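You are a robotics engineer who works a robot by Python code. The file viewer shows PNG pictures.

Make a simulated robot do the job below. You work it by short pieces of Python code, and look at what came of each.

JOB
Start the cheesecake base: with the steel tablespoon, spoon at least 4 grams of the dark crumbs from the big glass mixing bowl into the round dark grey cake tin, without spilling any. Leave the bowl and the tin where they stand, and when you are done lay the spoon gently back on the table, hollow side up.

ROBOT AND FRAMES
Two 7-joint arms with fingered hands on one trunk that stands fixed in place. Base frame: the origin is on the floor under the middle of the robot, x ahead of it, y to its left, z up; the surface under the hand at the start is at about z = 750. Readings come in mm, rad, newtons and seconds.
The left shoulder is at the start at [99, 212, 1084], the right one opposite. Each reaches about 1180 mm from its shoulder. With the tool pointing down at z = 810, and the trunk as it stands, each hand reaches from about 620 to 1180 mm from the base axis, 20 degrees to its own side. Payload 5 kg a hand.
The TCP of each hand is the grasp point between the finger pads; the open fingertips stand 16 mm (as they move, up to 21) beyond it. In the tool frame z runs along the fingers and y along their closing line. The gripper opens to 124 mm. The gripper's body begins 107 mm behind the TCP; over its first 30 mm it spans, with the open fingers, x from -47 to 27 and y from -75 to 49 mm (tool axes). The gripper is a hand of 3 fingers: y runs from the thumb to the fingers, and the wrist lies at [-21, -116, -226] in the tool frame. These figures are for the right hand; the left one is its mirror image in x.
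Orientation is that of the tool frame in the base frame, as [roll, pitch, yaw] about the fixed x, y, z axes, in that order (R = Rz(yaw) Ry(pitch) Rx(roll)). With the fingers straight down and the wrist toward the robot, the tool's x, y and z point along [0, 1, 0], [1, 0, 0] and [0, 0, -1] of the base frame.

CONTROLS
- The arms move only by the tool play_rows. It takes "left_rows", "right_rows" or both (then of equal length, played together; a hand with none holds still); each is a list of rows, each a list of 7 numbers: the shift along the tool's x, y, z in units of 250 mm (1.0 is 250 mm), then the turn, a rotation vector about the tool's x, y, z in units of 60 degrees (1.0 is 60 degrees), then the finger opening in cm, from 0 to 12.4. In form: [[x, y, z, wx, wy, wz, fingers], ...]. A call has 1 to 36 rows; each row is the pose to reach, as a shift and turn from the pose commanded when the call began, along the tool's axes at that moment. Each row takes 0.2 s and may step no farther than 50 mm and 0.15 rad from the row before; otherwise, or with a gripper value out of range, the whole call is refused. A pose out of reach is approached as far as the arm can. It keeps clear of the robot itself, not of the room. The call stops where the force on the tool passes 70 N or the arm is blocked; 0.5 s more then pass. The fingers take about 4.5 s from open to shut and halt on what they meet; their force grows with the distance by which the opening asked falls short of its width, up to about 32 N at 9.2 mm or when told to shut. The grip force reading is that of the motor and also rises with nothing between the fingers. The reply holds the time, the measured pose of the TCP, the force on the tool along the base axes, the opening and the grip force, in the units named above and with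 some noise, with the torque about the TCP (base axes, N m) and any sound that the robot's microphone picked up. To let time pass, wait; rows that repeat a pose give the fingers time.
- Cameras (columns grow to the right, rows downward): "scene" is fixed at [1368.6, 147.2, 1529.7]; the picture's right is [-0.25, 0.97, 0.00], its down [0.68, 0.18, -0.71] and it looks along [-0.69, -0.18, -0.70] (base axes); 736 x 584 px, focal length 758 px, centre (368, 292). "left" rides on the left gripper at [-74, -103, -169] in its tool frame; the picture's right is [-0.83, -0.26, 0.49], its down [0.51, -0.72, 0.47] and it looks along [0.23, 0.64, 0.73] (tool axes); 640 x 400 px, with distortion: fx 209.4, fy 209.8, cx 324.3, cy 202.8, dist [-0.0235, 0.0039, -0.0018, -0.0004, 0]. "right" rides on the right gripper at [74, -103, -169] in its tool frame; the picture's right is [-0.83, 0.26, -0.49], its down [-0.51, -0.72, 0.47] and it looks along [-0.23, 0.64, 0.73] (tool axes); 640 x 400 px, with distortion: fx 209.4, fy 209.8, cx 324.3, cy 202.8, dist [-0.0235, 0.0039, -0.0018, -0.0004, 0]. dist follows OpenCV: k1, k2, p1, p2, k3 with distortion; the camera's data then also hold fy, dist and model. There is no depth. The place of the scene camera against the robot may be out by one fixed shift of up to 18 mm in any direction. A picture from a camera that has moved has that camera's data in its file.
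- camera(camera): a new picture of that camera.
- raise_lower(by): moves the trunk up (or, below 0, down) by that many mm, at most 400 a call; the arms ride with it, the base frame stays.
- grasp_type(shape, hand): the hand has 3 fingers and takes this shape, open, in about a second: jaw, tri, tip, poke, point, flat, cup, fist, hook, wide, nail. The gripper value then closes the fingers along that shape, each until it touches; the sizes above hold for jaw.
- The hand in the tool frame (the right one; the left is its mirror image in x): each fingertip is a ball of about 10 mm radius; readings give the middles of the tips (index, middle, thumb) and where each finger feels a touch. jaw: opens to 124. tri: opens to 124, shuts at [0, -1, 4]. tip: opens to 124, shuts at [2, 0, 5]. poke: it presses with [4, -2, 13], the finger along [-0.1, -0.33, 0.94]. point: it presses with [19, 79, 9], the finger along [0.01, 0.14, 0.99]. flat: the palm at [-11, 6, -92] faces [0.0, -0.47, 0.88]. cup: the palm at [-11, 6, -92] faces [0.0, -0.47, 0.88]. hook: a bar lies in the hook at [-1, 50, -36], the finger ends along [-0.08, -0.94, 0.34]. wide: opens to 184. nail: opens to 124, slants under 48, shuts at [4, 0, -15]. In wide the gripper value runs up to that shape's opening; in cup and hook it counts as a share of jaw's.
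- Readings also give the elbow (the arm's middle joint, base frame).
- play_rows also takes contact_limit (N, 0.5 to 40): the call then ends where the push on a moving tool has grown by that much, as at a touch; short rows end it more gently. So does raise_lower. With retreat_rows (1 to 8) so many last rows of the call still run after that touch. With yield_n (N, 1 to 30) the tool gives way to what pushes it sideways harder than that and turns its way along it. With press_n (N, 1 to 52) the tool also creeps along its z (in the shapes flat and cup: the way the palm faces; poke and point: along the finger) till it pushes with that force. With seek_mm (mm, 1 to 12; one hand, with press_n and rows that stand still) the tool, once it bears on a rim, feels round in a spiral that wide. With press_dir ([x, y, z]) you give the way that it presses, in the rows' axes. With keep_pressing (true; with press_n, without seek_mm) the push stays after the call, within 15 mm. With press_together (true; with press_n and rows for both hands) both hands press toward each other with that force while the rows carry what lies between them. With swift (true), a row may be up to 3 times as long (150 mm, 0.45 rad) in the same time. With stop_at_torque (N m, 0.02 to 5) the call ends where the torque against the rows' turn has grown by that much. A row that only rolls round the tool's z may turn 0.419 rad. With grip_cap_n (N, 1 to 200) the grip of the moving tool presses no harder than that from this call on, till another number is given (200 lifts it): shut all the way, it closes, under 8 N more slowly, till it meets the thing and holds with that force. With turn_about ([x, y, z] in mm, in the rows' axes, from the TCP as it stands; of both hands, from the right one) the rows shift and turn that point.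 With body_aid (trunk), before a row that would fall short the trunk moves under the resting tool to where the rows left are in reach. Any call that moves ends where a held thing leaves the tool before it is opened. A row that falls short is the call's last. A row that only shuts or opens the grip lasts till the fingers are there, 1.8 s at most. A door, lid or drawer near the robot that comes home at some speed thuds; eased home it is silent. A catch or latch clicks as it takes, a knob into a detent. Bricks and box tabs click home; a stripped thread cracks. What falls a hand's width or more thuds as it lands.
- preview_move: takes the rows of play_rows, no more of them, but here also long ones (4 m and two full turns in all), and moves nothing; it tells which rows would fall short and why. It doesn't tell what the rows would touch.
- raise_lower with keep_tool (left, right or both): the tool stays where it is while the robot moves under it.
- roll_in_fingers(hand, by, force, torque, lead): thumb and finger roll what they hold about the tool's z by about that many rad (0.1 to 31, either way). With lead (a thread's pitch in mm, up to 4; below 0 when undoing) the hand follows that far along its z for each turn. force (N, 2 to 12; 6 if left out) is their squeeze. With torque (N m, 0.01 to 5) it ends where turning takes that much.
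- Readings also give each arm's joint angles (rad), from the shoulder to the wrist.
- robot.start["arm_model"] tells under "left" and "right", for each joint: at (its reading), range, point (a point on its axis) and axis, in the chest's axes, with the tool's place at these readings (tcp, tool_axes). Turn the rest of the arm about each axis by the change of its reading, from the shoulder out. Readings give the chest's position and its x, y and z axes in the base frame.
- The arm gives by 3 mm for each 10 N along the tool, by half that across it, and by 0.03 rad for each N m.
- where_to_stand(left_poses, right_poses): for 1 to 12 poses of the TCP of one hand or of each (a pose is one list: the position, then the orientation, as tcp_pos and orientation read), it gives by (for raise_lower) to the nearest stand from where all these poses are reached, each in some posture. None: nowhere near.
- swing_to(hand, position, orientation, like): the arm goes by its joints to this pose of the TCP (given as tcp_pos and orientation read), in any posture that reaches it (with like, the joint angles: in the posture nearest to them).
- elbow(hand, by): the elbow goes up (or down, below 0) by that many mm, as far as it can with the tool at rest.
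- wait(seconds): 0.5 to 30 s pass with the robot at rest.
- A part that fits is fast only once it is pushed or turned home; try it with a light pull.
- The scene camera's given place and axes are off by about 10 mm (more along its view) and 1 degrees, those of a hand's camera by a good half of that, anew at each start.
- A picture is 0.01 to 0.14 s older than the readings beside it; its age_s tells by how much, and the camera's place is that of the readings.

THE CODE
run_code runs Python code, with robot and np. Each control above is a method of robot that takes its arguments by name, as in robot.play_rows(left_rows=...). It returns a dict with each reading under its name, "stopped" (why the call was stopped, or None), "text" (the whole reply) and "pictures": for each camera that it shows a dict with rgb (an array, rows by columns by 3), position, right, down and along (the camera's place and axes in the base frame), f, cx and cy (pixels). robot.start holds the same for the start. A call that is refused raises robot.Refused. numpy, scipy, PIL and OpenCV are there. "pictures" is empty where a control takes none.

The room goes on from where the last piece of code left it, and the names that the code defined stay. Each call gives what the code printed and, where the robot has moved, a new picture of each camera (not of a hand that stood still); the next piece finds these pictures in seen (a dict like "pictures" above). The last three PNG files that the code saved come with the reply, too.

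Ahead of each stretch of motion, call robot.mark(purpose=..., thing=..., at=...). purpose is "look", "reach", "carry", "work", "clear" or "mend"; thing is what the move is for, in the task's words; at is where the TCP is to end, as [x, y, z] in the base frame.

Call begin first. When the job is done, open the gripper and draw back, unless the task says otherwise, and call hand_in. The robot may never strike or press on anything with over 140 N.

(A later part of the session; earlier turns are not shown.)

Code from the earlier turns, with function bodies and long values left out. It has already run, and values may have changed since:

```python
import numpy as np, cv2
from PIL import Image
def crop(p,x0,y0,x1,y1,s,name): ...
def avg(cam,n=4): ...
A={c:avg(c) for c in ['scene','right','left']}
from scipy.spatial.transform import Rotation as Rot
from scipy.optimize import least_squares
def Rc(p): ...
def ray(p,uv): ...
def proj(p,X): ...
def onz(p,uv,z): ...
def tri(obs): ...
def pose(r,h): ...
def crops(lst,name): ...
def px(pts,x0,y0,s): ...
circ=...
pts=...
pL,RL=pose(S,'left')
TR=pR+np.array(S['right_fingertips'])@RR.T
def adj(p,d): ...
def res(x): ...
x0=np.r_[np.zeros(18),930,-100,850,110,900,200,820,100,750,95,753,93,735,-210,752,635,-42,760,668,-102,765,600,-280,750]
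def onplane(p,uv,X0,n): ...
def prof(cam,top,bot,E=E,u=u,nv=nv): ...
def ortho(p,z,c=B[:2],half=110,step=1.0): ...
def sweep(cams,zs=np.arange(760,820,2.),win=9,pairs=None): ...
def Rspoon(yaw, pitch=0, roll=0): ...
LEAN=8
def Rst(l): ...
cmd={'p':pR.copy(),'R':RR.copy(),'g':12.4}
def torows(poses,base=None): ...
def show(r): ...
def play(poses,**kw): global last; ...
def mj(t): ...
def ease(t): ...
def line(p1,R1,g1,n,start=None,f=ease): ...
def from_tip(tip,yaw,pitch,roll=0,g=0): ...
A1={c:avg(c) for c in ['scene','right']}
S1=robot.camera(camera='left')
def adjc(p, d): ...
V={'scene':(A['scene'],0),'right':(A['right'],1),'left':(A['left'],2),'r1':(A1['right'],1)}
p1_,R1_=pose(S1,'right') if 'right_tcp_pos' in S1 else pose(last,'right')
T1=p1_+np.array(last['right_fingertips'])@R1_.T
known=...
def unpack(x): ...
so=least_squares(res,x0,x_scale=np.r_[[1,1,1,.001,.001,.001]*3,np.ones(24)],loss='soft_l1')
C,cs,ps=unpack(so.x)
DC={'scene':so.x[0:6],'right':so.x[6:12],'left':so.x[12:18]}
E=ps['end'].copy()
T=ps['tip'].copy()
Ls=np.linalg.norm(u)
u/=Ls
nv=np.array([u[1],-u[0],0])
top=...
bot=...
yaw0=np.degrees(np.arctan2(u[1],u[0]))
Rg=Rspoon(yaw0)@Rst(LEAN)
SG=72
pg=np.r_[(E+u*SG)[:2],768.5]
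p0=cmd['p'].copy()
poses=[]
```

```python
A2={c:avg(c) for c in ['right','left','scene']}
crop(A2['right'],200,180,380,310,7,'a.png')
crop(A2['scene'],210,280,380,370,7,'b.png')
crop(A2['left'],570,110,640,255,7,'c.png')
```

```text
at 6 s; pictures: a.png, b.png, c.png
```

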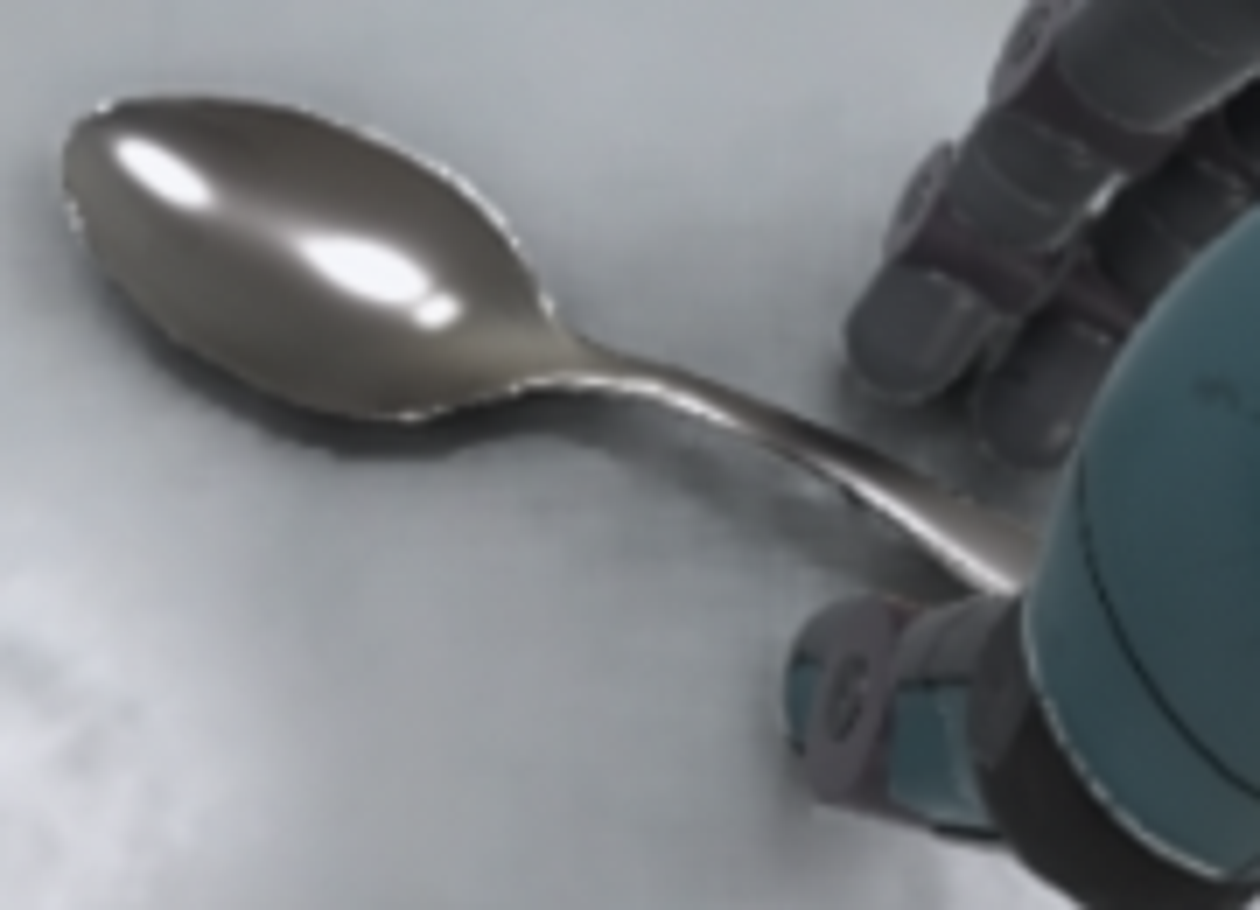

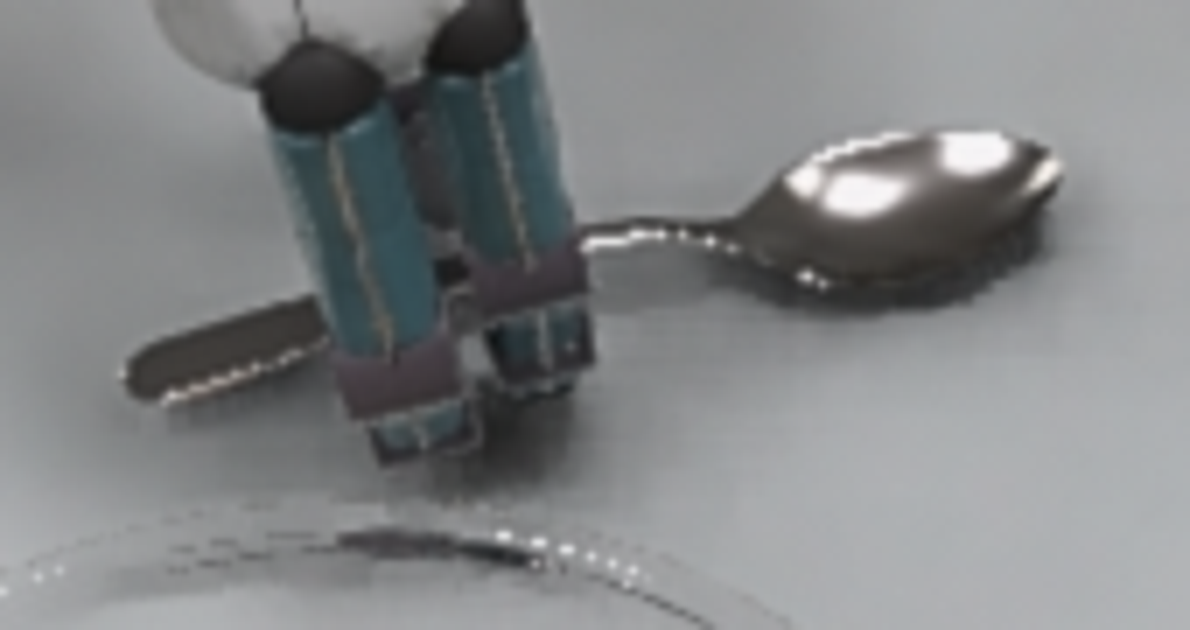

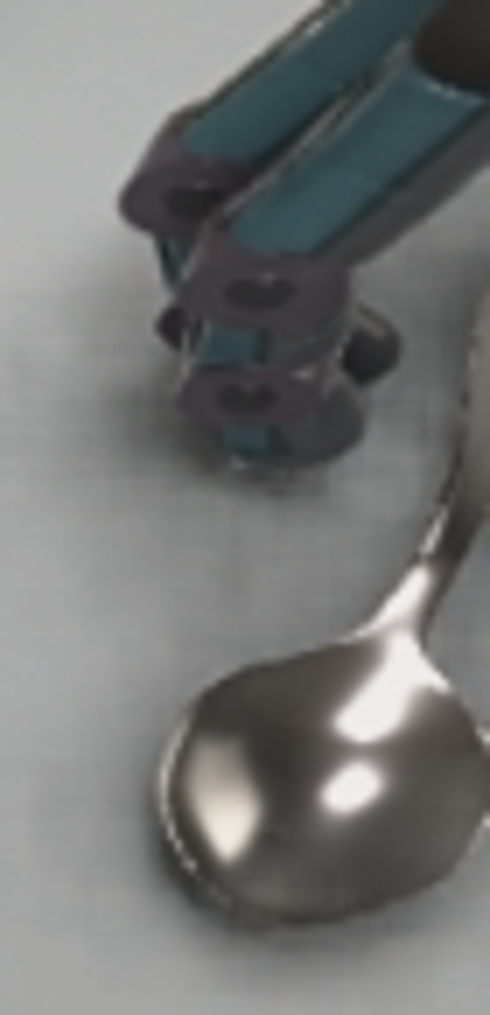

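```python
p,R=cmd['p'].copy(),cmd['R'].copy()
r=play([(p+[0,0,.2],R,g) for g in [2.4,1.8,1.2,0]],grip_cap_n=22)
A3={c:avg(c) for c in ['right','left','scene']}
crop(A3['right'],200,180,380,310,7,'a.png')
crop(A3['scene'],210,280,380,370,7,'b.png')
crop(A3['left'],570,110,640,255,7,'c.png')
```

```text
{'stopped': None, 't': 8.3, 'right_tcp_pos': [696.6, -142.9, 769.1], 'right_orientation': [3.136, -0.144, 2.093], 'right_contact_force': [-0.6, 0.6, 0.8], 'right_mean force': [0.09, -0.07, 0.1], 'right_torque': [0.03, 0.0, 0.03], 'right_opening': 12.4, 'right_grasp_force': 22.1, 'right_shape': 'jaw', 'right_fingertips': [[8.0, 12.5, 4.2], [-15.3, 15.6, 4.6], [0.8, -10.9, 2.1]], 'right_touch': [[7.2, 5.2, 3.3], [-15.5, 7.8, 4.2], [0.0, -3.1, 2.5]], 'right_joint angles': [1.337, 0.848, -0.707, 2.07, -2.119, 1.276, -2.716], 'right_elbow': [334.2, -557.2, 847.6], 'chest position': [83.6, -0.5, 1096.4]}
["right joints allow a turn about the tool's z of: [5.76, -0.175]"]
at 8 s; pictures: scene, right, a.png, b.png, c.png
```

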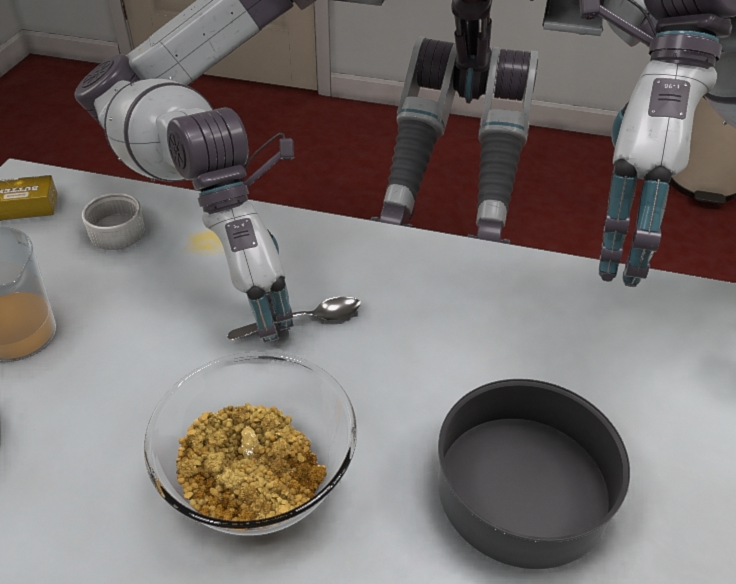

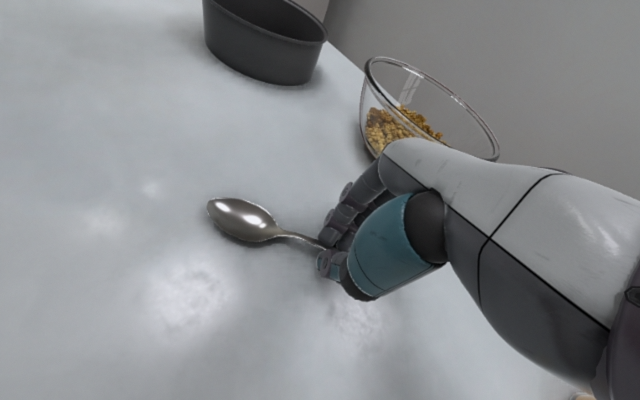

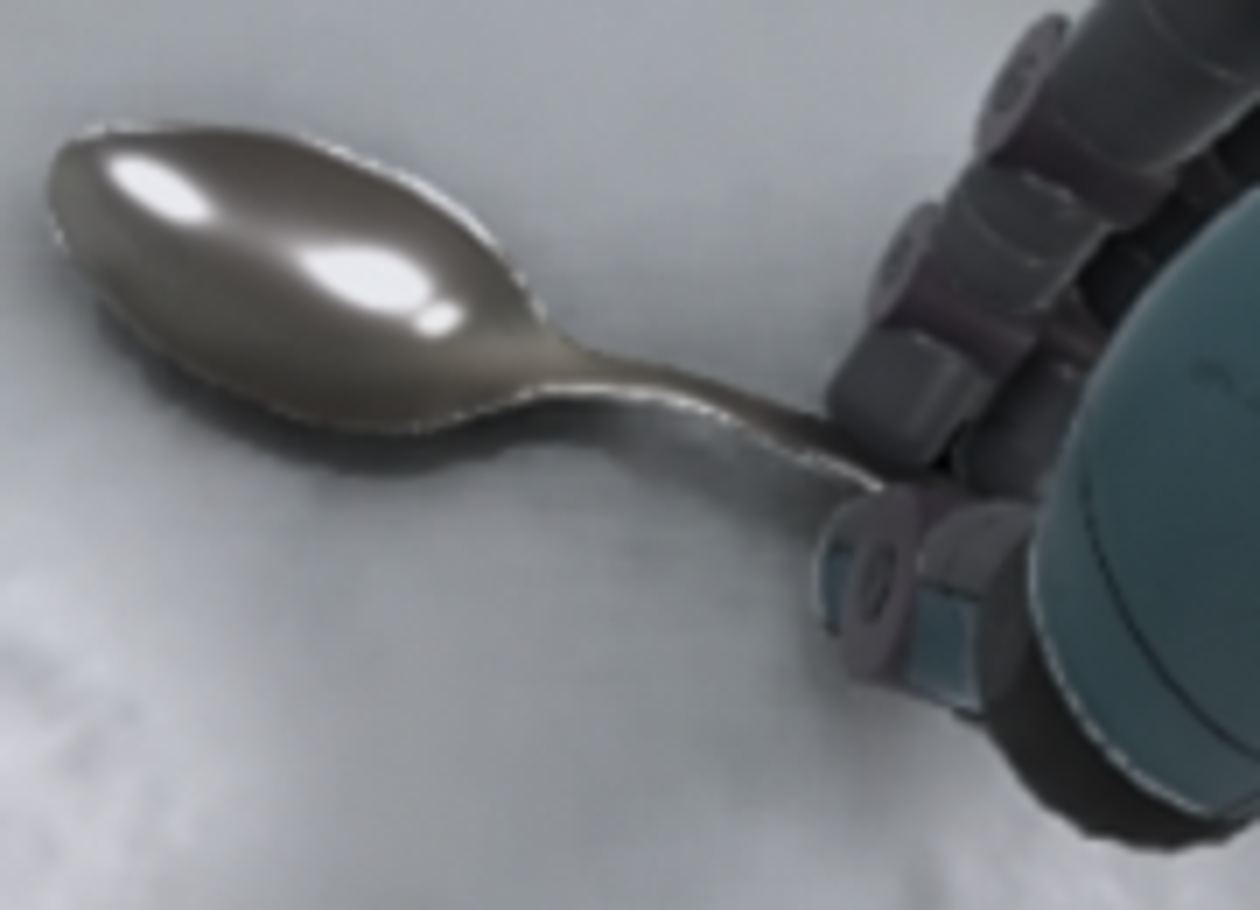

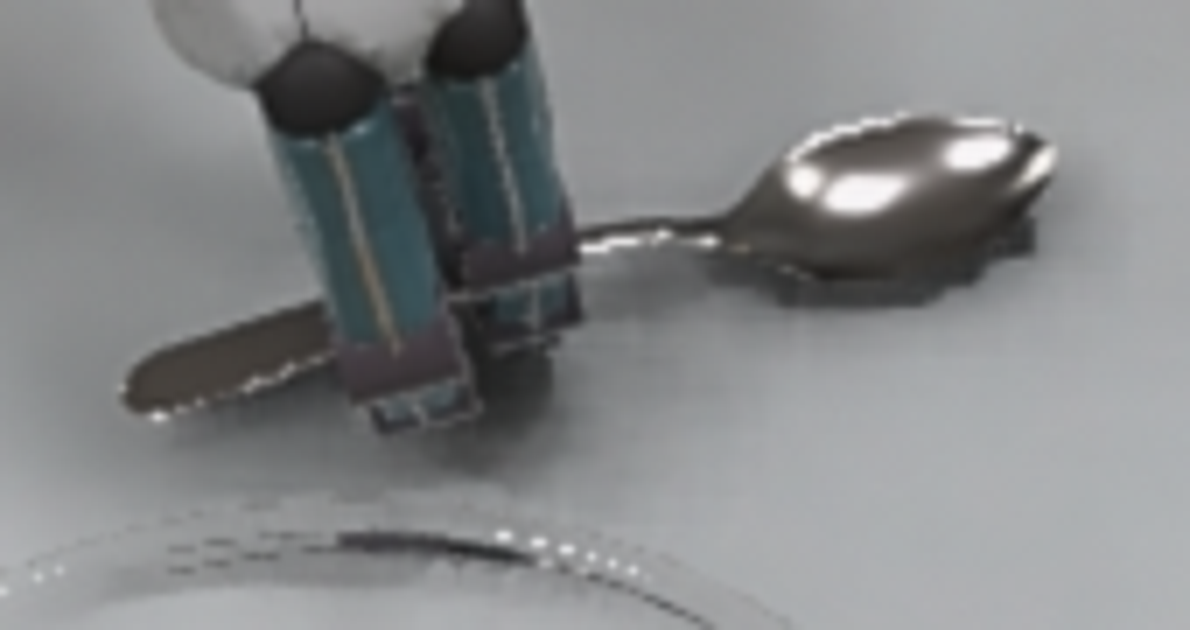

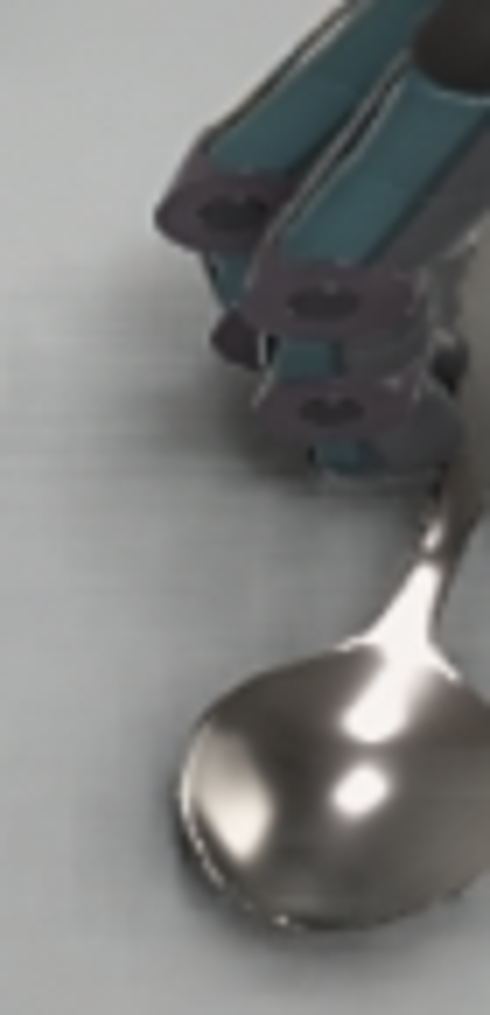

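```python
from scipy.interpolate import PchipInterpolator as PI, CubicSpline
from scipy.spatial import cKDTree
def cam(p,name): return adjc(p,DC[name])
ZT=750.3
obs0=[(C['scene'],px([(60,432),(100,392),(200,355),(300,325),(400,297),(500,272),(600,246),(700,222),(800,210),(880,213),(930,208),(1000,145),(1100,100),(1230,83),(1330,92),(1400,130),(120,480),(220,445),(320,405),(420,366),(520,326),(620,287),(700,262),(800,246),(880,250),(930,263),(1030,305),(1130,308),(1250,272),(1340,200)],222,290,10),0),
(C['right'],px([(1348,255),(1300,208),(1200,202),(1100,196),(1000,192),(900,188),(800,186),(700,188),(620,192),(540,135),(440,92),(320,88),(200,110),(110,150),(72,195),(1300,297),(1200,290),(1100,272),(1000,252),(900,234),(800,224),(700,224),(620,240),(540,280),(440,322),(110,268)],135,200,10),1),
(C['r1'],np.r_[top,bot,px([(103,250)],200,180,7)],2),
(cam(A2['right'],'right'),px([(62,160),(100,106),(200,94),(300,108),(380,133),(460,175),(515,240),(550,312),(600,350),(660,362),(740,395),(850,445),(940,492),(1020,525),(1000,600),(930,558),(850,492),(740,432),(660,398),(580,388),(520,392),(410,420),(300,410),(190,350),(120,285),(72,220)],200,180,7),3),
(C['left'],px([(158,800),(180,720),(240,670),(350,638),(400,580),(440,500),(470,550),(432,640),(470,685),(420,880),(300,922),(220,910),(175,855)],570,110,7),4)]
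sk=np.array([0,3,10,25,45,65,85,105,118,126,134,144,158,172,184,191,195.])
hk=np.array([0,25,55,85,100,115,128,160,195.])
w0=np.array([0,6,8.5,8.5,7.3,5.5,4,3.2,3.6,6,12.5,18.5,20.5,18.5,13,7.5,0]);h0=np.array([1,4,10,16,17,14,10,10,12.])
sd=np.unique(np.r_[np.linspace(0,4,20),np.linspace(4,190,250),np.linspace(190,195,25)])
def outline(w,h):
    W=PI(sk,w)(sd);Hh=PI(hk,h)(sd)
    return np.r_[np.c_[sd,W,Hh],np.c_[sd,-W,Hh][::-1]]
def dist_poly(P,q):
    a=P;b=np.roll(P,-1,0);ab=b-a;L=(ab**2).sum(1)+1e-9
    t=np.clip(((q[:,None]-a)*ab).sum(2)/L,0,1);D=q[:,None]-(a+t[...,None]*ab);d=np.linalg.norm(D,axis=2);i=d.argmin(1);k=np.arange(len(q))
    return d[k,i]*np.sign(ab[i,0]*D[k,i,1]-ab[i,1]*D[k,i,0])
def res2(x):
    w=np.r_[0,x[:15],0];h=x[15:24];O=outline(w,h)*[x[27],1,1]@Rspoon(x[26]).T+[x[24],x[25],ZT]
    r=[(h[0]-1.5)/.5,(h[7]-(h[6]+h[8])/2)/1.5]
    for c,uv,i in obs0: r+=list(dist_poly(proj(c,O)+x[28+2*i:30+2*i],uv)/.4)
    r+=list(x[28:]/1.)+list((x[:15]-w0[1:-1])/3)
    return np.array(r)
s2=least_squares(res2,np.r_[w0[1:-1],h0,E[0],E[1],yaw0,1,np.zeros(10)],loss='soft_l1',x_scale='jac')
x=s2.x;print(x[:15],x[15:24],x[24:28],x[28:],s2.cost,len(s2.fun))
OUT=outline(np.r_[0,x[:15],0],x[15:24])*[x[27],1,1];O0=np.array([x[24],x[25],ZT]);YAW0=x[26];off0=x[28:].reshape(5,2)
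def fit_spoon(obs,p,R,init,touch=None):
    o0,Q0=init
    def f(y):
        Q=Q0@Rot.from_rotvec(y[3:6]).as_matrix();c=np.array([72,0,15.]);o=o0+Q0@c-Q@c+y[:3]
        O=(OUT@Q.T+o)@R.T+p;r=[]
        for k,(cm,uv,of,sg) in enumerate(obs):
            d=y[6+2*k:8+2*k];r+=list(dist_poly(proj(cm,O)+of+d,uv)/.4)+list(d/sg)
        r+=list(y[:3]/3)
        return np.array(r),o,Q
    s=least_squares(lambda y:f(y)[0],np.zeros(6+2*len(obs)),loss='soft_l1',x_scale='jac')
    print('shift',s.x[:3],'rot deg',np.degrees(s.x[3:6]),s.x[6:],s.cost,len(s.fun));return f(s.x)[1:]
pG,RG=pose(last,'right')
init=(RG.T@(O0-pG),RG.T@Rspoon(YAW0))
obs3=[(cam(A3['right'],'right'),px([(47,190),(75,135),(130,123),(220,124),(310,140),(400,172),(480,228),(535,305),(590,352),(660,366),(740,392),(820,425),(860,484),(780,450),(700,412),(620,395),(540,392),(460,420),(380,433),(300,420),(200,378),(120,315),(58,240)],200,180,7),off0[3],.1),
(C['scene'],px([(120,395),(150,357),(230,328),(320,300),(160,420),(250,392),(325,362),(590,232),(660,218),(720,213),(780,160),(850,122),(930,113),(1010,123),(1057,155),(1020,205),(950,255),(870,277),(790,270),(720,246),(660,243),(590,254)],210,280,7),off0[0],.1),
(C['left'],px([(178,800),(200,730),(260,675),(350,643),(400,580),(425,530),(465,560),(440,640),(480,675),(430,895),(330,930),(260,920),(200,865)],570,110,7),off0[4],.1)]
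oH,QH=fit_spoon(obs3,pG,RG,init)
print(oH,QH,Rot.from_matrix(RG@QH).as_euler('ZYX',degrees=True))
```

```text
[ 3.289  8.964  9.035  7.375  5.301  3.97   2.907  3.23   4.548 11.784 18.493 21.079 18.481 13.331  8.421] [ 1.417  6.189 12.765 17.701 19.431 17.376 10.687 11.769 14.559] [ 732.042 -206.881  119.679    1.008] [-0.47   0.293 -0.271  0.552 -0.013  0.197  0.124 -0.593 -0.026  0.642] 47.58830960766352 147
shift [-0.206  1.861  0.036] rot deg [6.127 0.115 2.87 ] [ 0.004 -0.005  0.033  0.017  0.026 -0.013] 31.607819845874992 67
[-75.261   2.627   8.116] [[ 0.989 -0.03   0.147]
 [-0.047 -0.993  0.112]
 [ 0.142 -0.118 -0.983]] [122.549  -0.038   6.127]
at 8 s; pictures: none, as the robot has not moved
```

```python
TIP=np.array([196.5,0,14.5]);BC=np.array([937.5,-79.3]);TC=np.array([868.,222.5])
def tool_of(w,g=0):
    Rs=Rspoon(*w[3:6]);o=np.array(w[:3])-Rs@TIP;R=Rs@QH.T;return (o-R@oH,R,g)
def w_of(p,R):
    Rs=R@QH;return np.r_[p+R@oH+Rs@TIP,Rot.from_matrix(Rs).as_euler('ZYX',degrees=True)]
bp=np.array([(0,754),(45,754),(58,756),(68,761),(79,770),(86,780),(91,790),(95,800),(99,810),(103,820),(106,830),(109,840),(112,848.5)],float)
tp=np.array([(0,751.5),(99,751.5),(99,815),(103,821)],float)
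ss=np.linspace(128,196,12);under=np.c_[ss,0*ss,np.where(ss<158,10*((ss-158)/30)**2,14*((ss-158)/38)**2)]
SP=np.r_[OUT[::8],under]
hs=np.array([(8,12.5,4,12),(-15.3,15.6,4.6,13),(.8,-11,2,12),(8,25,-15,14),(-17,35,-10,14),(0,-25,-15,14),(10,40,-40,15),(-20,55,-35,15),(0,-45,-50,22),(0,20,-90,35),(0,-40,-95,30),(-5,-20,-130,42),(74,-103,-169,28),(-21,-116,-226,65),(-21,-70,-200,55)],float)
def dprof(P,c,prof):
    q=np.c_[np.linalg.norm(P[:,:2]-c,axis=1),P[:,2]];a=prof[:-1];ab=prof[1:]-a
    t=np.clip(((q[:,None]-a)*ab).sum(2)/(ab**2).sum(1),0,1);return np.linalg.norm(q[:,None]-(a+t[...,None]*ab),axis=2).min(1)
lhs=np.array([(-9,71,4,12),(16,71,5,12),(0,-72,2,12),(0,-68,-25,16),(0,-55,-60,24),(0,75,-35,28),(0,30,-90,35),(5,-20,-130,45),(-74,-103,-169,28),(21,-116,-226,65)],float);LH=pL+lhs[:,:3]@RL.T
def clear(p,R):
    s=(SP@QH.T+oH)@R.T+p;h=hs[:,:3]@R.T+p
    return np.array([dprof(s,BC,bp).min()-3.5,(dprof(h,BC,bp)-hs[:,3]).min()-3.5,dprof(s,TC,tp).min()-2,(dprof(h,TC,tp)-hs[:,3]).min()-2,s[:,2].min()-ZT,(np.linalg.norm(h[:,None]-LH,axis=2)-hs[:,3:4]-lhs[:,3]).min()])
def path(ws,n,g=0,f=ease,wt=None):
    ws=np.array(ws,float)
    if wt is None:
        P=[tool_of(w) for w in ws]
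        wt=[np.hypot(max(np.linalg.norm(P[i+1][0]-P[i][0]),np.linalg.norm(ws[i+1,:3]-ws[i,:3])),200*Rot.from_matrix(P[i][1].T@P[i+1][1]).magnitude()) for i in range(len(P)-1)]
    d=np.r_[0,np.cumsum(wt)];d/=d[-1];sp=PI(d,ws)
    return [tool_of(sp(f(t)),g) for t in np.arange(1,n+1)/n]
def check(poses,start=None):
    p0,R0=(cmd['p'],cmd['R']) if start is None else start[:2]
    for p,R,g in poses:
        print(w_of(p,R).round(),'step %.0f %.3f'%(np.linalg.norm(p-p0),Rot.from_matrix(R0.T@R).magnitude()),clear(p,R).round());p0,R0=p,R
wG=w_of(cmd['p'],cmd['R']);print(wG)
def lane(yaw,off,a,z,pitch,roll=0):
    y=np.radians(yaw);d=np.array([np.cos(y),np.sin(y)]);n=np.array([d[1],-d[0]]);return np.r_[BC+n*off+d*a,z,yaw,pitch,roll]
for a,z in [(-40,830),(-35,797),(-20,778),(0,769),(20,768),(40,771),(55,779),(62,790),(65,800),(67,810),(68,820),(68,840),(68,860),(68,875)]:
    for pt in range(0,70):
        c=clear(*tool_of(lane(75,20,a,z,pt))[:2])
        ok=all(min(clear(*tool_of(lane(75,20,a,z,q))[:2])[:2])>6 for q in range(pt,60,2))
        if ok: break
    print(a,z,pt,c.round())
wpre=lane(75,20,-38,835,48)
P=path([wG,wG+[0,0,25,0,0,0],[735,-50,875,110,8,3],[850,-85,885,90,28,0],[930,-115,865,77,44,0],wpre],22)
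check(P)
```

```text
[630.976 -38.654 765.131 122.549  -0.038   6.127]
-40 830 26 [  6.  33. 249. 248.  78. 299.]
-35 797 38 [  7.  11. 245. 190.  47. 262.]
-20 778 49 [ 20.   7. 234. 135.  28. 201.]
0 769 47 [ 12.   7. 217. 121.  19. 192.]
20 768 41 [ 10.   6. 200. 124.  18. 199.]
40 771 34 [  8.  11. 183. 132.  21. 211.]
55 779 30 [  9.  18. 171. 139.  28. 214.]
62 790 26 [  9.  20. 164. 152.  38. 220.]
65 800 22 [  7.  19. 160. 166.  47. 225.]
67 810 19 [  7.  20. 158. 179.  56. 229.]
68 820 16 [  8.  21. 157. 191.  64. 234.]
68 840 9 [  6.  20. 158. 217.  81. 251.]
68 860 3 [  8.  22. 161. 240.  97. 266.]
68 875 0 [ 13.  26. 165. 246. 110. 273.]
[631. -39. 768. 123.  -0.   6.] step 3 0.000 [137.  70. 241. 249.   3. 363.]
[631. -39. 775. 123.  -0.   6.] step 8 0.000 [134.  67. 241. 249.  11. 359.]
[631. -39. 787. 123.  -0.   6.] step 12 0.000 [130.  63. 240. 249.  22. 353.]
[633. -39. 800. 122.   0.   6.] step 13 0.004 [126.  59. 238. 250.  36. 346.]
[641. -39. 816. 121.   1.   6.] step 18 0.019 [116.  54. 233. 252.  52. 337.]
[657. -41. 834. 120.   2.   5.] step 24 0.038 [103.  49. 225. 255.  71. 326.]
[681. -43. 852. 117.   3.   5.] step 29 0.058 [ 90.  52. 216. 261.  90. 314.]
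[709. -47. 867. 113.   6.   4.] step 30 0.072 [ 78.  53. 208. 269. 106. 304.]
[736. -50. 875. 110.   8.   3.] step 24 0.076 [ 59.  56. 202. 275. 115. 295.]
[761. -55. 879. 106.  11.   2.] step 20 0.087 [ 45.  56. 200. 282. 121. 287.]
[786. -63. 882. 102.  16.   1.] step 21 0.107 [ 37.  60. 201. 292. 126. 277.]
[811. -71. 884.  97.  20.   1.] step 21 0.115 [ 31.  68. 204. 301. 130. 268.]
[836. -80. 885.  92.  25.   0.] step 19 0.113 [ 32.  75. 209. 309. 133. 262.]
[859. -88. 885.  88.  30.   0.] step 18 0.104 [ 41.  82. 216. 292. 134. 252.]
[882. -97. 882.  85.  34.  -0.] step 17 0.102 [ 49.  86. 223. 274. 131. 241.]
[ 902. -104.  877.   81.   38.    0.] step 15 0.092 [ 51.  87. 231. 256. 127. 235.]
[ 919. -111.  871.   79.   42.    0.] step 13 0.074 [ 50.  86. 237. 240. 121. 234.]
[ 930. -115.  865.   77.   44.   -0.] step 10 0.053 [ 47.  83. 242. 228. 115. 235.]
[ 938. -118.  855.   76.   46.    0.] step 10 0.036 [ 40.  76. 244. 215. 105. 230.]
[ 943. -120.  844.   75.   47.    0.] step 10 0.023 [ 34.  67. 246. 203.  94. 227.]
[ 946. -121.  837.   75.   48.   -0.] step 7 0.013 [ 30.  61. 247. 195.  87. 225.]
[ 947. -121.  835.   75.   48.    0.] step 2 0.004 [ 29.  59. 247. 193.  85. 225.]
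at 8 s; pictures: none, as the robot has not moved
```

```python
wpre=lane(75,20,-38,830,50)
P=path([wG,wG+[0,0,25,0,0,0],[735,-50,875,110,8,3],[850,-85,885,90,28,0],[930,-115,865,77,45,0],wpre],20)
robot.mark(purpose='carry',thing='steel tablespoon to the glass mixing bowl',at=[float(v) for v in P[-1][0]])
r=play(P)
def overlay(pic,name,box,s,off=(0,0),r=None):
    p,R=pose(last if r is None else r,'right')
    x0,y0,x1,y1=box
    im=np.array(Image.fromarray(np.asarray(pic['rgb']).astype(np.uint8)).crop(box).resize(((x1-x0)*s,(y1-y0)*s),Image.BICUBIC))
    uv=(proj(cam(pic,name),(OUT[::10]@QH.T+oH)@R.T+p)+off-[x0-.5,y0-.5])*s
    for q in uv: cv2.circle(im,(int(q[0]),int(q[1])),2,(255,0,0),-1)
    return Image.fromarray(im)
A4={c:avg(c) for c in ['right','left','scene']}
overlay(A4['right'],'right',(130,120,380,320),5,off0[3]).save('a.png')
overlay(A4['scene'],'scene',(100,280,400,560),4,off0[0]).save('b.png')
overlay(A4['left'],'left',(405,0,620,160),6,off0[4]).save('c.png')
```

```text
{'stopped': 'stopped in row 5 (right hand): the held thing left the tool; the commanded pose is now the measured one', 't': 9.6, 'right_tcp_pos': [704.6, -144.9, 822.9], 'right_orientation': [3.139, -0.136, 2.072], 'right_contact_force': [-0.2, 0.3, 0.7], 'right_torque': [-0.01, -0.01, 0.02], 'right_opening': 0.0, 'right_grasp_force': 3.7, 'right_shape': 'jaw', 'right_fingertips': [[9.3, 10.3, 5.7], [-16.0, 9.4, 5.6], [0.7, -9.8, 3.2]], 'right_joint angles': [1.429, 0.84, -0.689, 2.072, -2.073, 1.361, -2.683], 'right_elbow': [357.8, -549.7, 870.4], 'chest position': [83.5, -0.4, 1096.4]}
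["right joints allow a turn about the tool's z of: [5.76, -0.175]", 'stopped in row 5 (right hand): the held thing left the tool; the commanded pose is now the measured one']
at 10 s; pictures: scene, right, a.png, b.png, c.png
```

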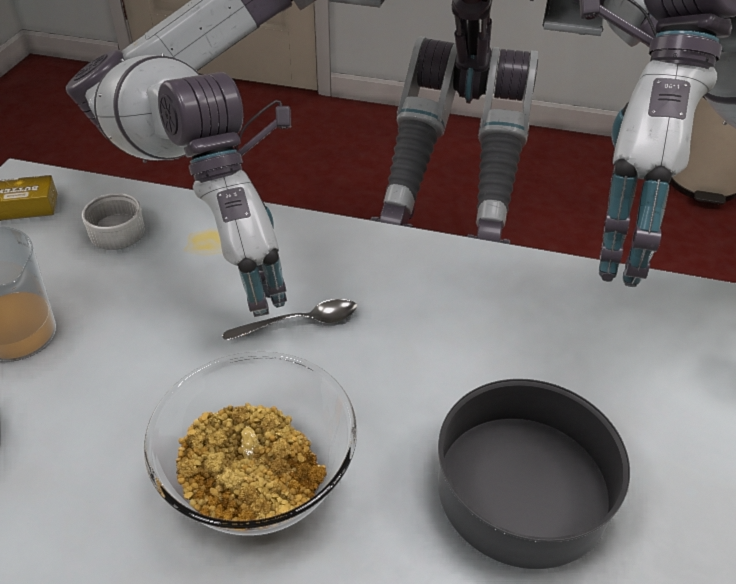

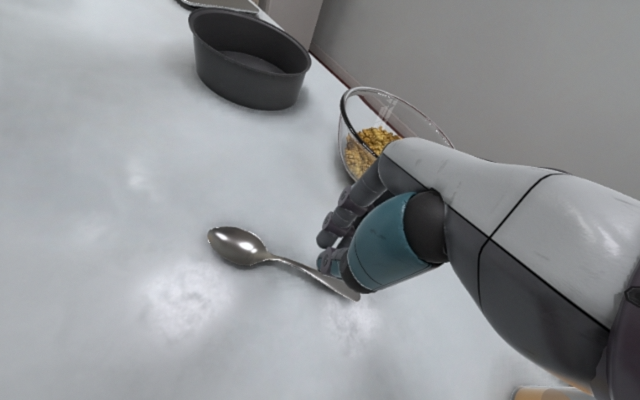

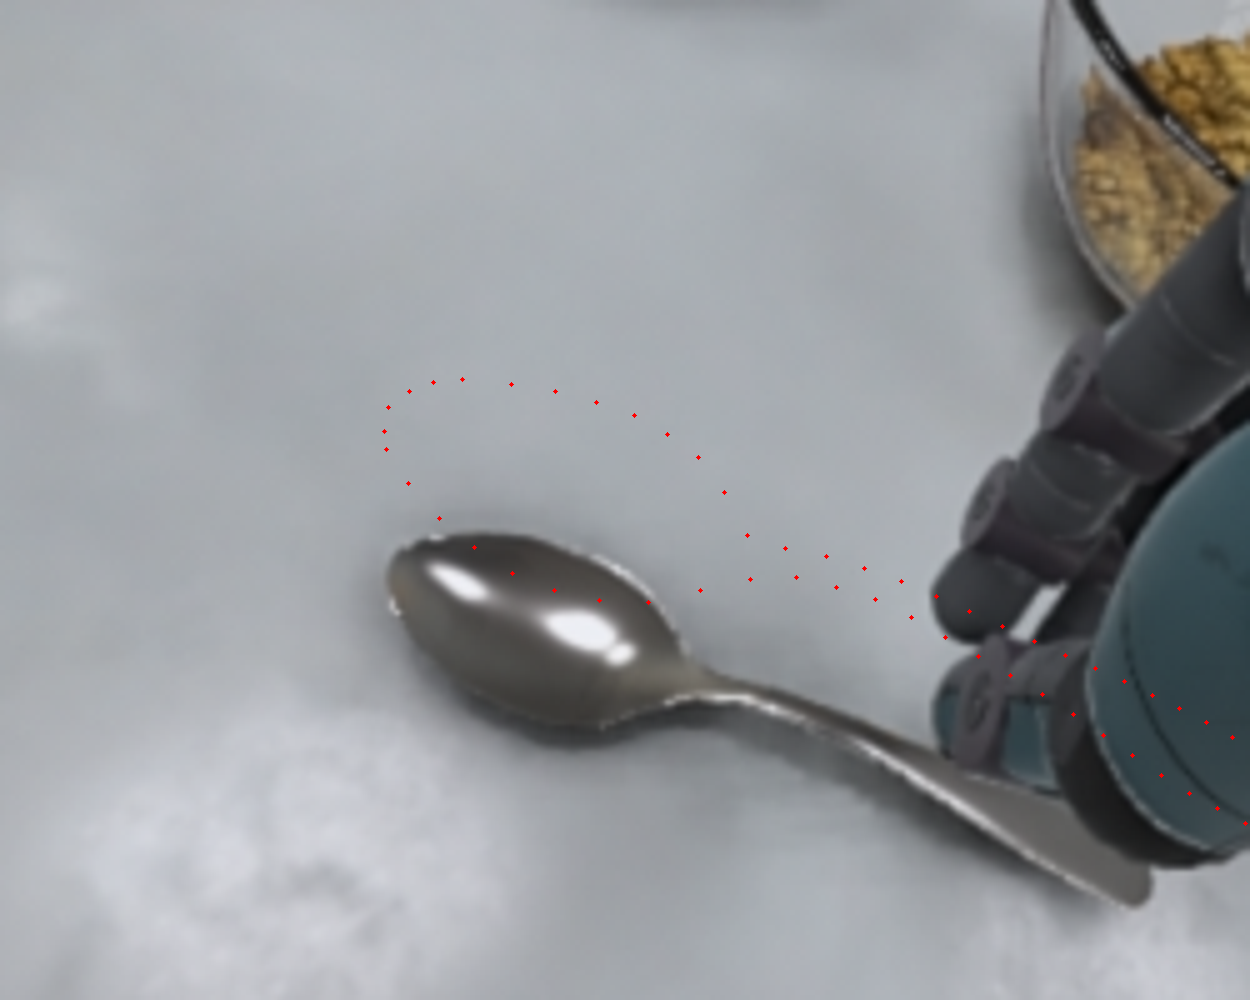

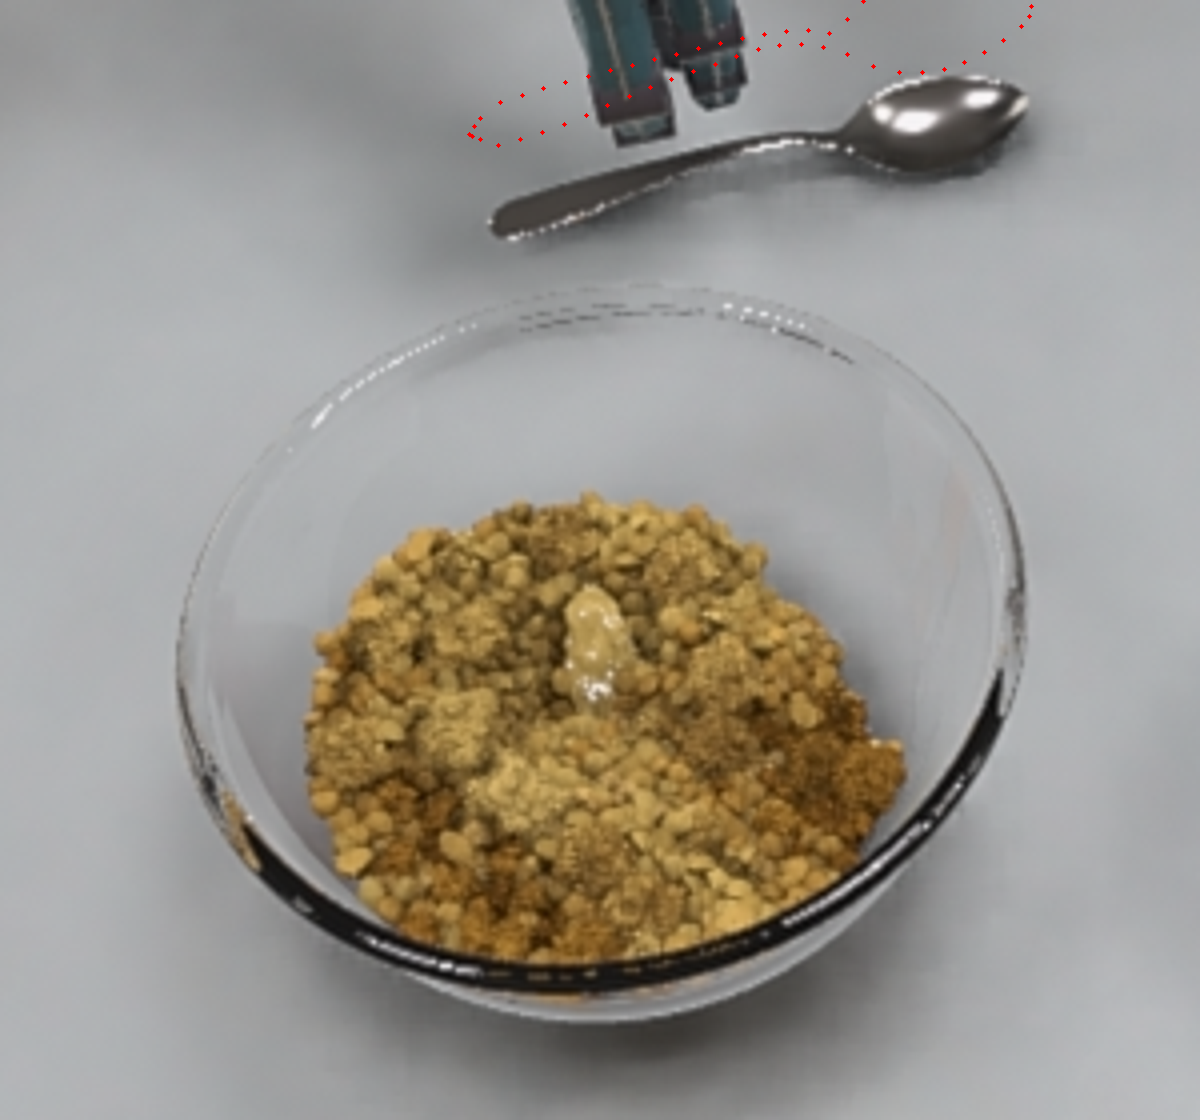

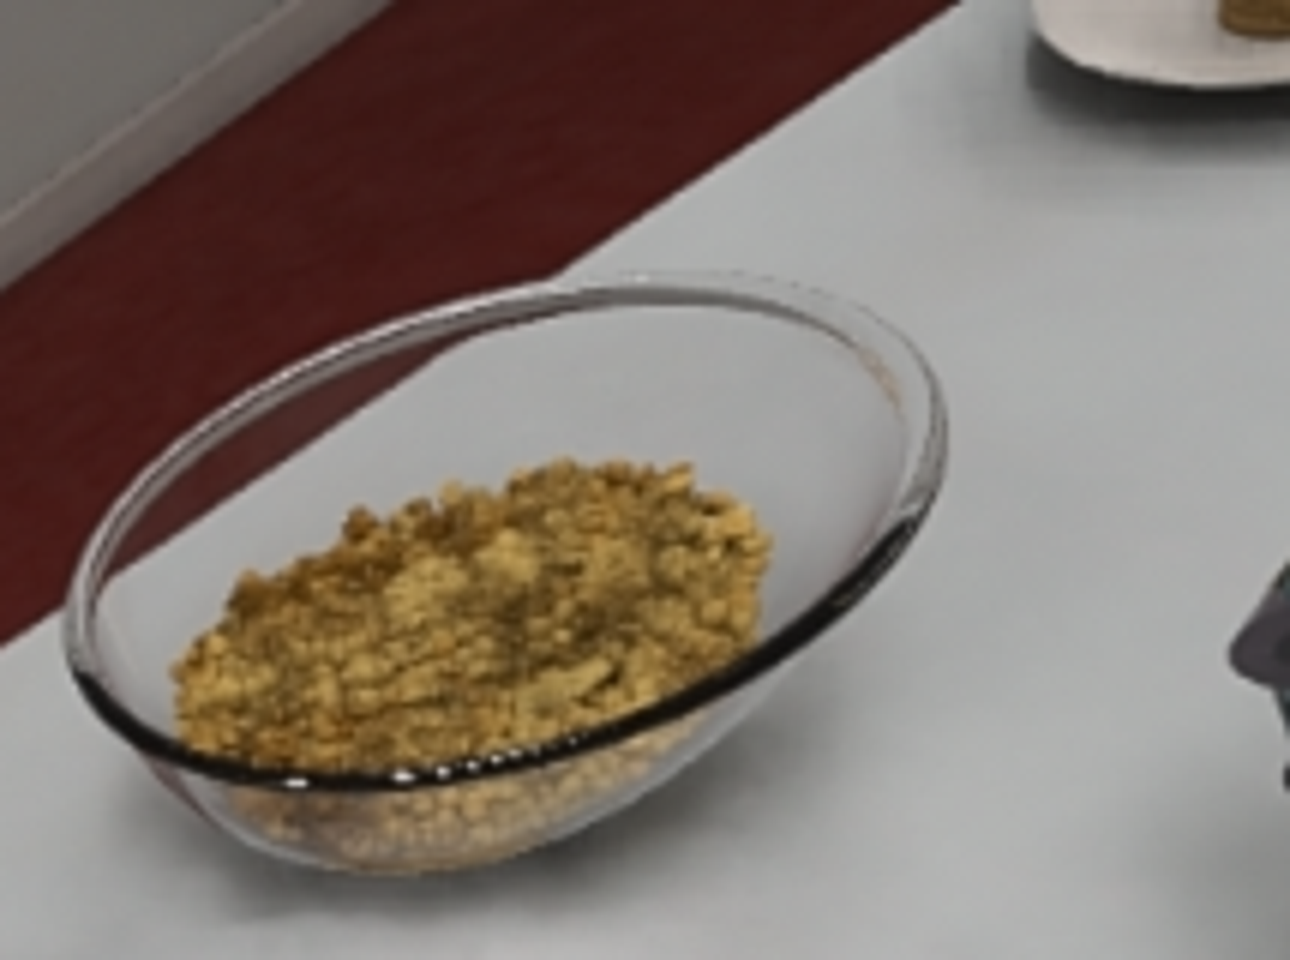

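```python
obs4=[(cam(A4['right'],'right'),px([(386,580),(402,548),(440,534),(490,530),(550,540),(605,557),(655,598),(685,650),(720,676),(770,690),(850,720),(930,755),(1152,880),(1135,907),(1060,876),(980,828),(900,778),(830,734),(760,706),(700,703),(650,716),(600,727),(530,720),(470,690),(420,645),(392,610)],130,120,5),off0[2],.2),
(C['scene'],px([(488,222),(510,204),(570,184),(650,162),(720,142),(790,130),(838,130),(880,92),(940,74),(1000,80),(1030,100),(1000,138),(950,165),(900,168),(850,153),(790,148),(740,158),(660,187),(580,218),(515,241)],100,280,4),off0[0],.2)]
oW,QW=fit_spoon(obs4,np.zeros(3),np.eye(3),(O0-8*Rspoon(YAW0)[:,0],Rspoon(YAW0)))
print(oW,Rot.from_matrix(QW).as_euler('ZYX',degrees=True),O0,YAW0)
def fit_flat(obs,o,yaw):
    def f(y):
        O=OUT@Rspoon(y[2]).T+[y[0],y[1],ZT]
        return np.concatenate([dist_poly(proj(cm,O)+of,uv)/.4 for cm,uv,of,sg in obs])
    s=least_squares(f,[o[0],o[1],yaw],loss='soft_l1');print(s.x,s.cost);return np.r_[s.x[:2],ZT],s.x[2]
O1,YAW1=fit_flat(obs4,oW,YAW0)
c2=cam(A2['right'],'right')
for nm,l,rr in [('DIP',(245,398),(920,195)),('PIP',(260,292),(1025,45))]:
    X,e=tri([(C['left'],px([l],570,110,7)[0]),(c2,px([rr],200,180,7)[0])]);print(nm,RG.T@(X-pG),e)
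for nm,rr,xx in [('DIP',(920,195),19),('thumbIP',(845,695),12),('DIP gripped',(900,262),19),('thumbIP gripped',(878,585),12)]:
    X=onplane(c2,px([rr],200,180,7),pG+RG[:,0]*xx,RG[:,0])[0];print(nm,RG.T@(X-pG))
print('first grasp TCP in spoon frame',Rspoon(YAW0).T@(pG-O0))
```

```text
shift [ 0.448  2.293 -0.466] rot deg [ 5.09  -0.056  1.027] [-0.01   0.005  0.001  0.072] 18.30556378412601 53
[ 736.404 -211.548  749.766] [120.702  -0.101   5.09 ] [ 732.042 -206.881  750.3  ] 119.67884153930234
[ 737.427 -211.101  120.679] 33.87898884217256
DIP [ 20.573  35.11  -12.444] [np.float64(0.9158936610792509), np.float64(0.9158936610790344)]
PIP [ 23.04   43.008 -41.12 ] [np.float64(0.0801607450617333), np.float64(0.08016074506187156)]
DIP [ 19.     37.827 -10.308]
thumbIP [ 12.    -37.026 -19.201]
DIP gripped [ 19.     24.71  -11.219]
thumbIP gripped [ 12.    -23.696 -19.378]
first grasp TCP in spoon frame [73.136 -0.887 18.8  ]
at 10 s; pictures: none, as the robot has not moved
```

```python
Rg=Rspoon(YAW1-1)@Rst(8)
pg=O1+Rspoon(YAW1)@[73,1.0,19.2]
robot.mark(purpose='mend',thing='steel tablespoon',at=[float(v) for v in pg])
p0,R0=cmd['p'].copy(),cmd['R'].copy()
P=line(pg,Rg,2.4,10)
P=[(np.r_[p0[:2]+(pg[:2]-p0[:2])*ease(min(1,(i+1)/6)),p[2]],R,g) for i,(p,R,g) in enumerate(P)]
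r=play(P)
print(pg)
def views(n=3):
    global AA
    AA={c:avg(c,n) for c in ['right','left','scene']}
    crop(AA['right'],200,180,380,310,7,'a.png')
    crop(AA['scene'],210,280,380,370,7,'b.png')
    crop(AA['left'],570,110,640,255,7,'c.png')
    return AA
A5=views()
```

```text
{'stopped': None, 't': 12.0, 'right_tcp_pos': [700.1, -148.4, 769.4], 'right_orientation': [3.14, -0.134, 2.091], 'right_contact_force': [-0.8, -0.6, 1.1], 'right_torque': [0.01, -0.03, 0.0], 'right_opening': 23.8, 'right_grasp_force': 0.2, 'right_shape': 'jaw', 'right_fingertips': [[9.4, 20.4, 5.2], [-16.3, 22.0, 4.0], [-0.2, -22.9, 4.5]], 'right_joint angles': [1.347, 0.859, -0.714, 2.061, -2.112, 1.271, -2.723], 'right_elbow': [338.2, -558.2, 849.9], 'chest position': [83.5, -0.5, 1096.4]}
["right joints allow a turn about the tool's z of: [5.76, -0.175]"]
[ 699.32  -148.828  769.5  ]
at 12 s; pictures: scene, right, a.png, b.png, c.png
```

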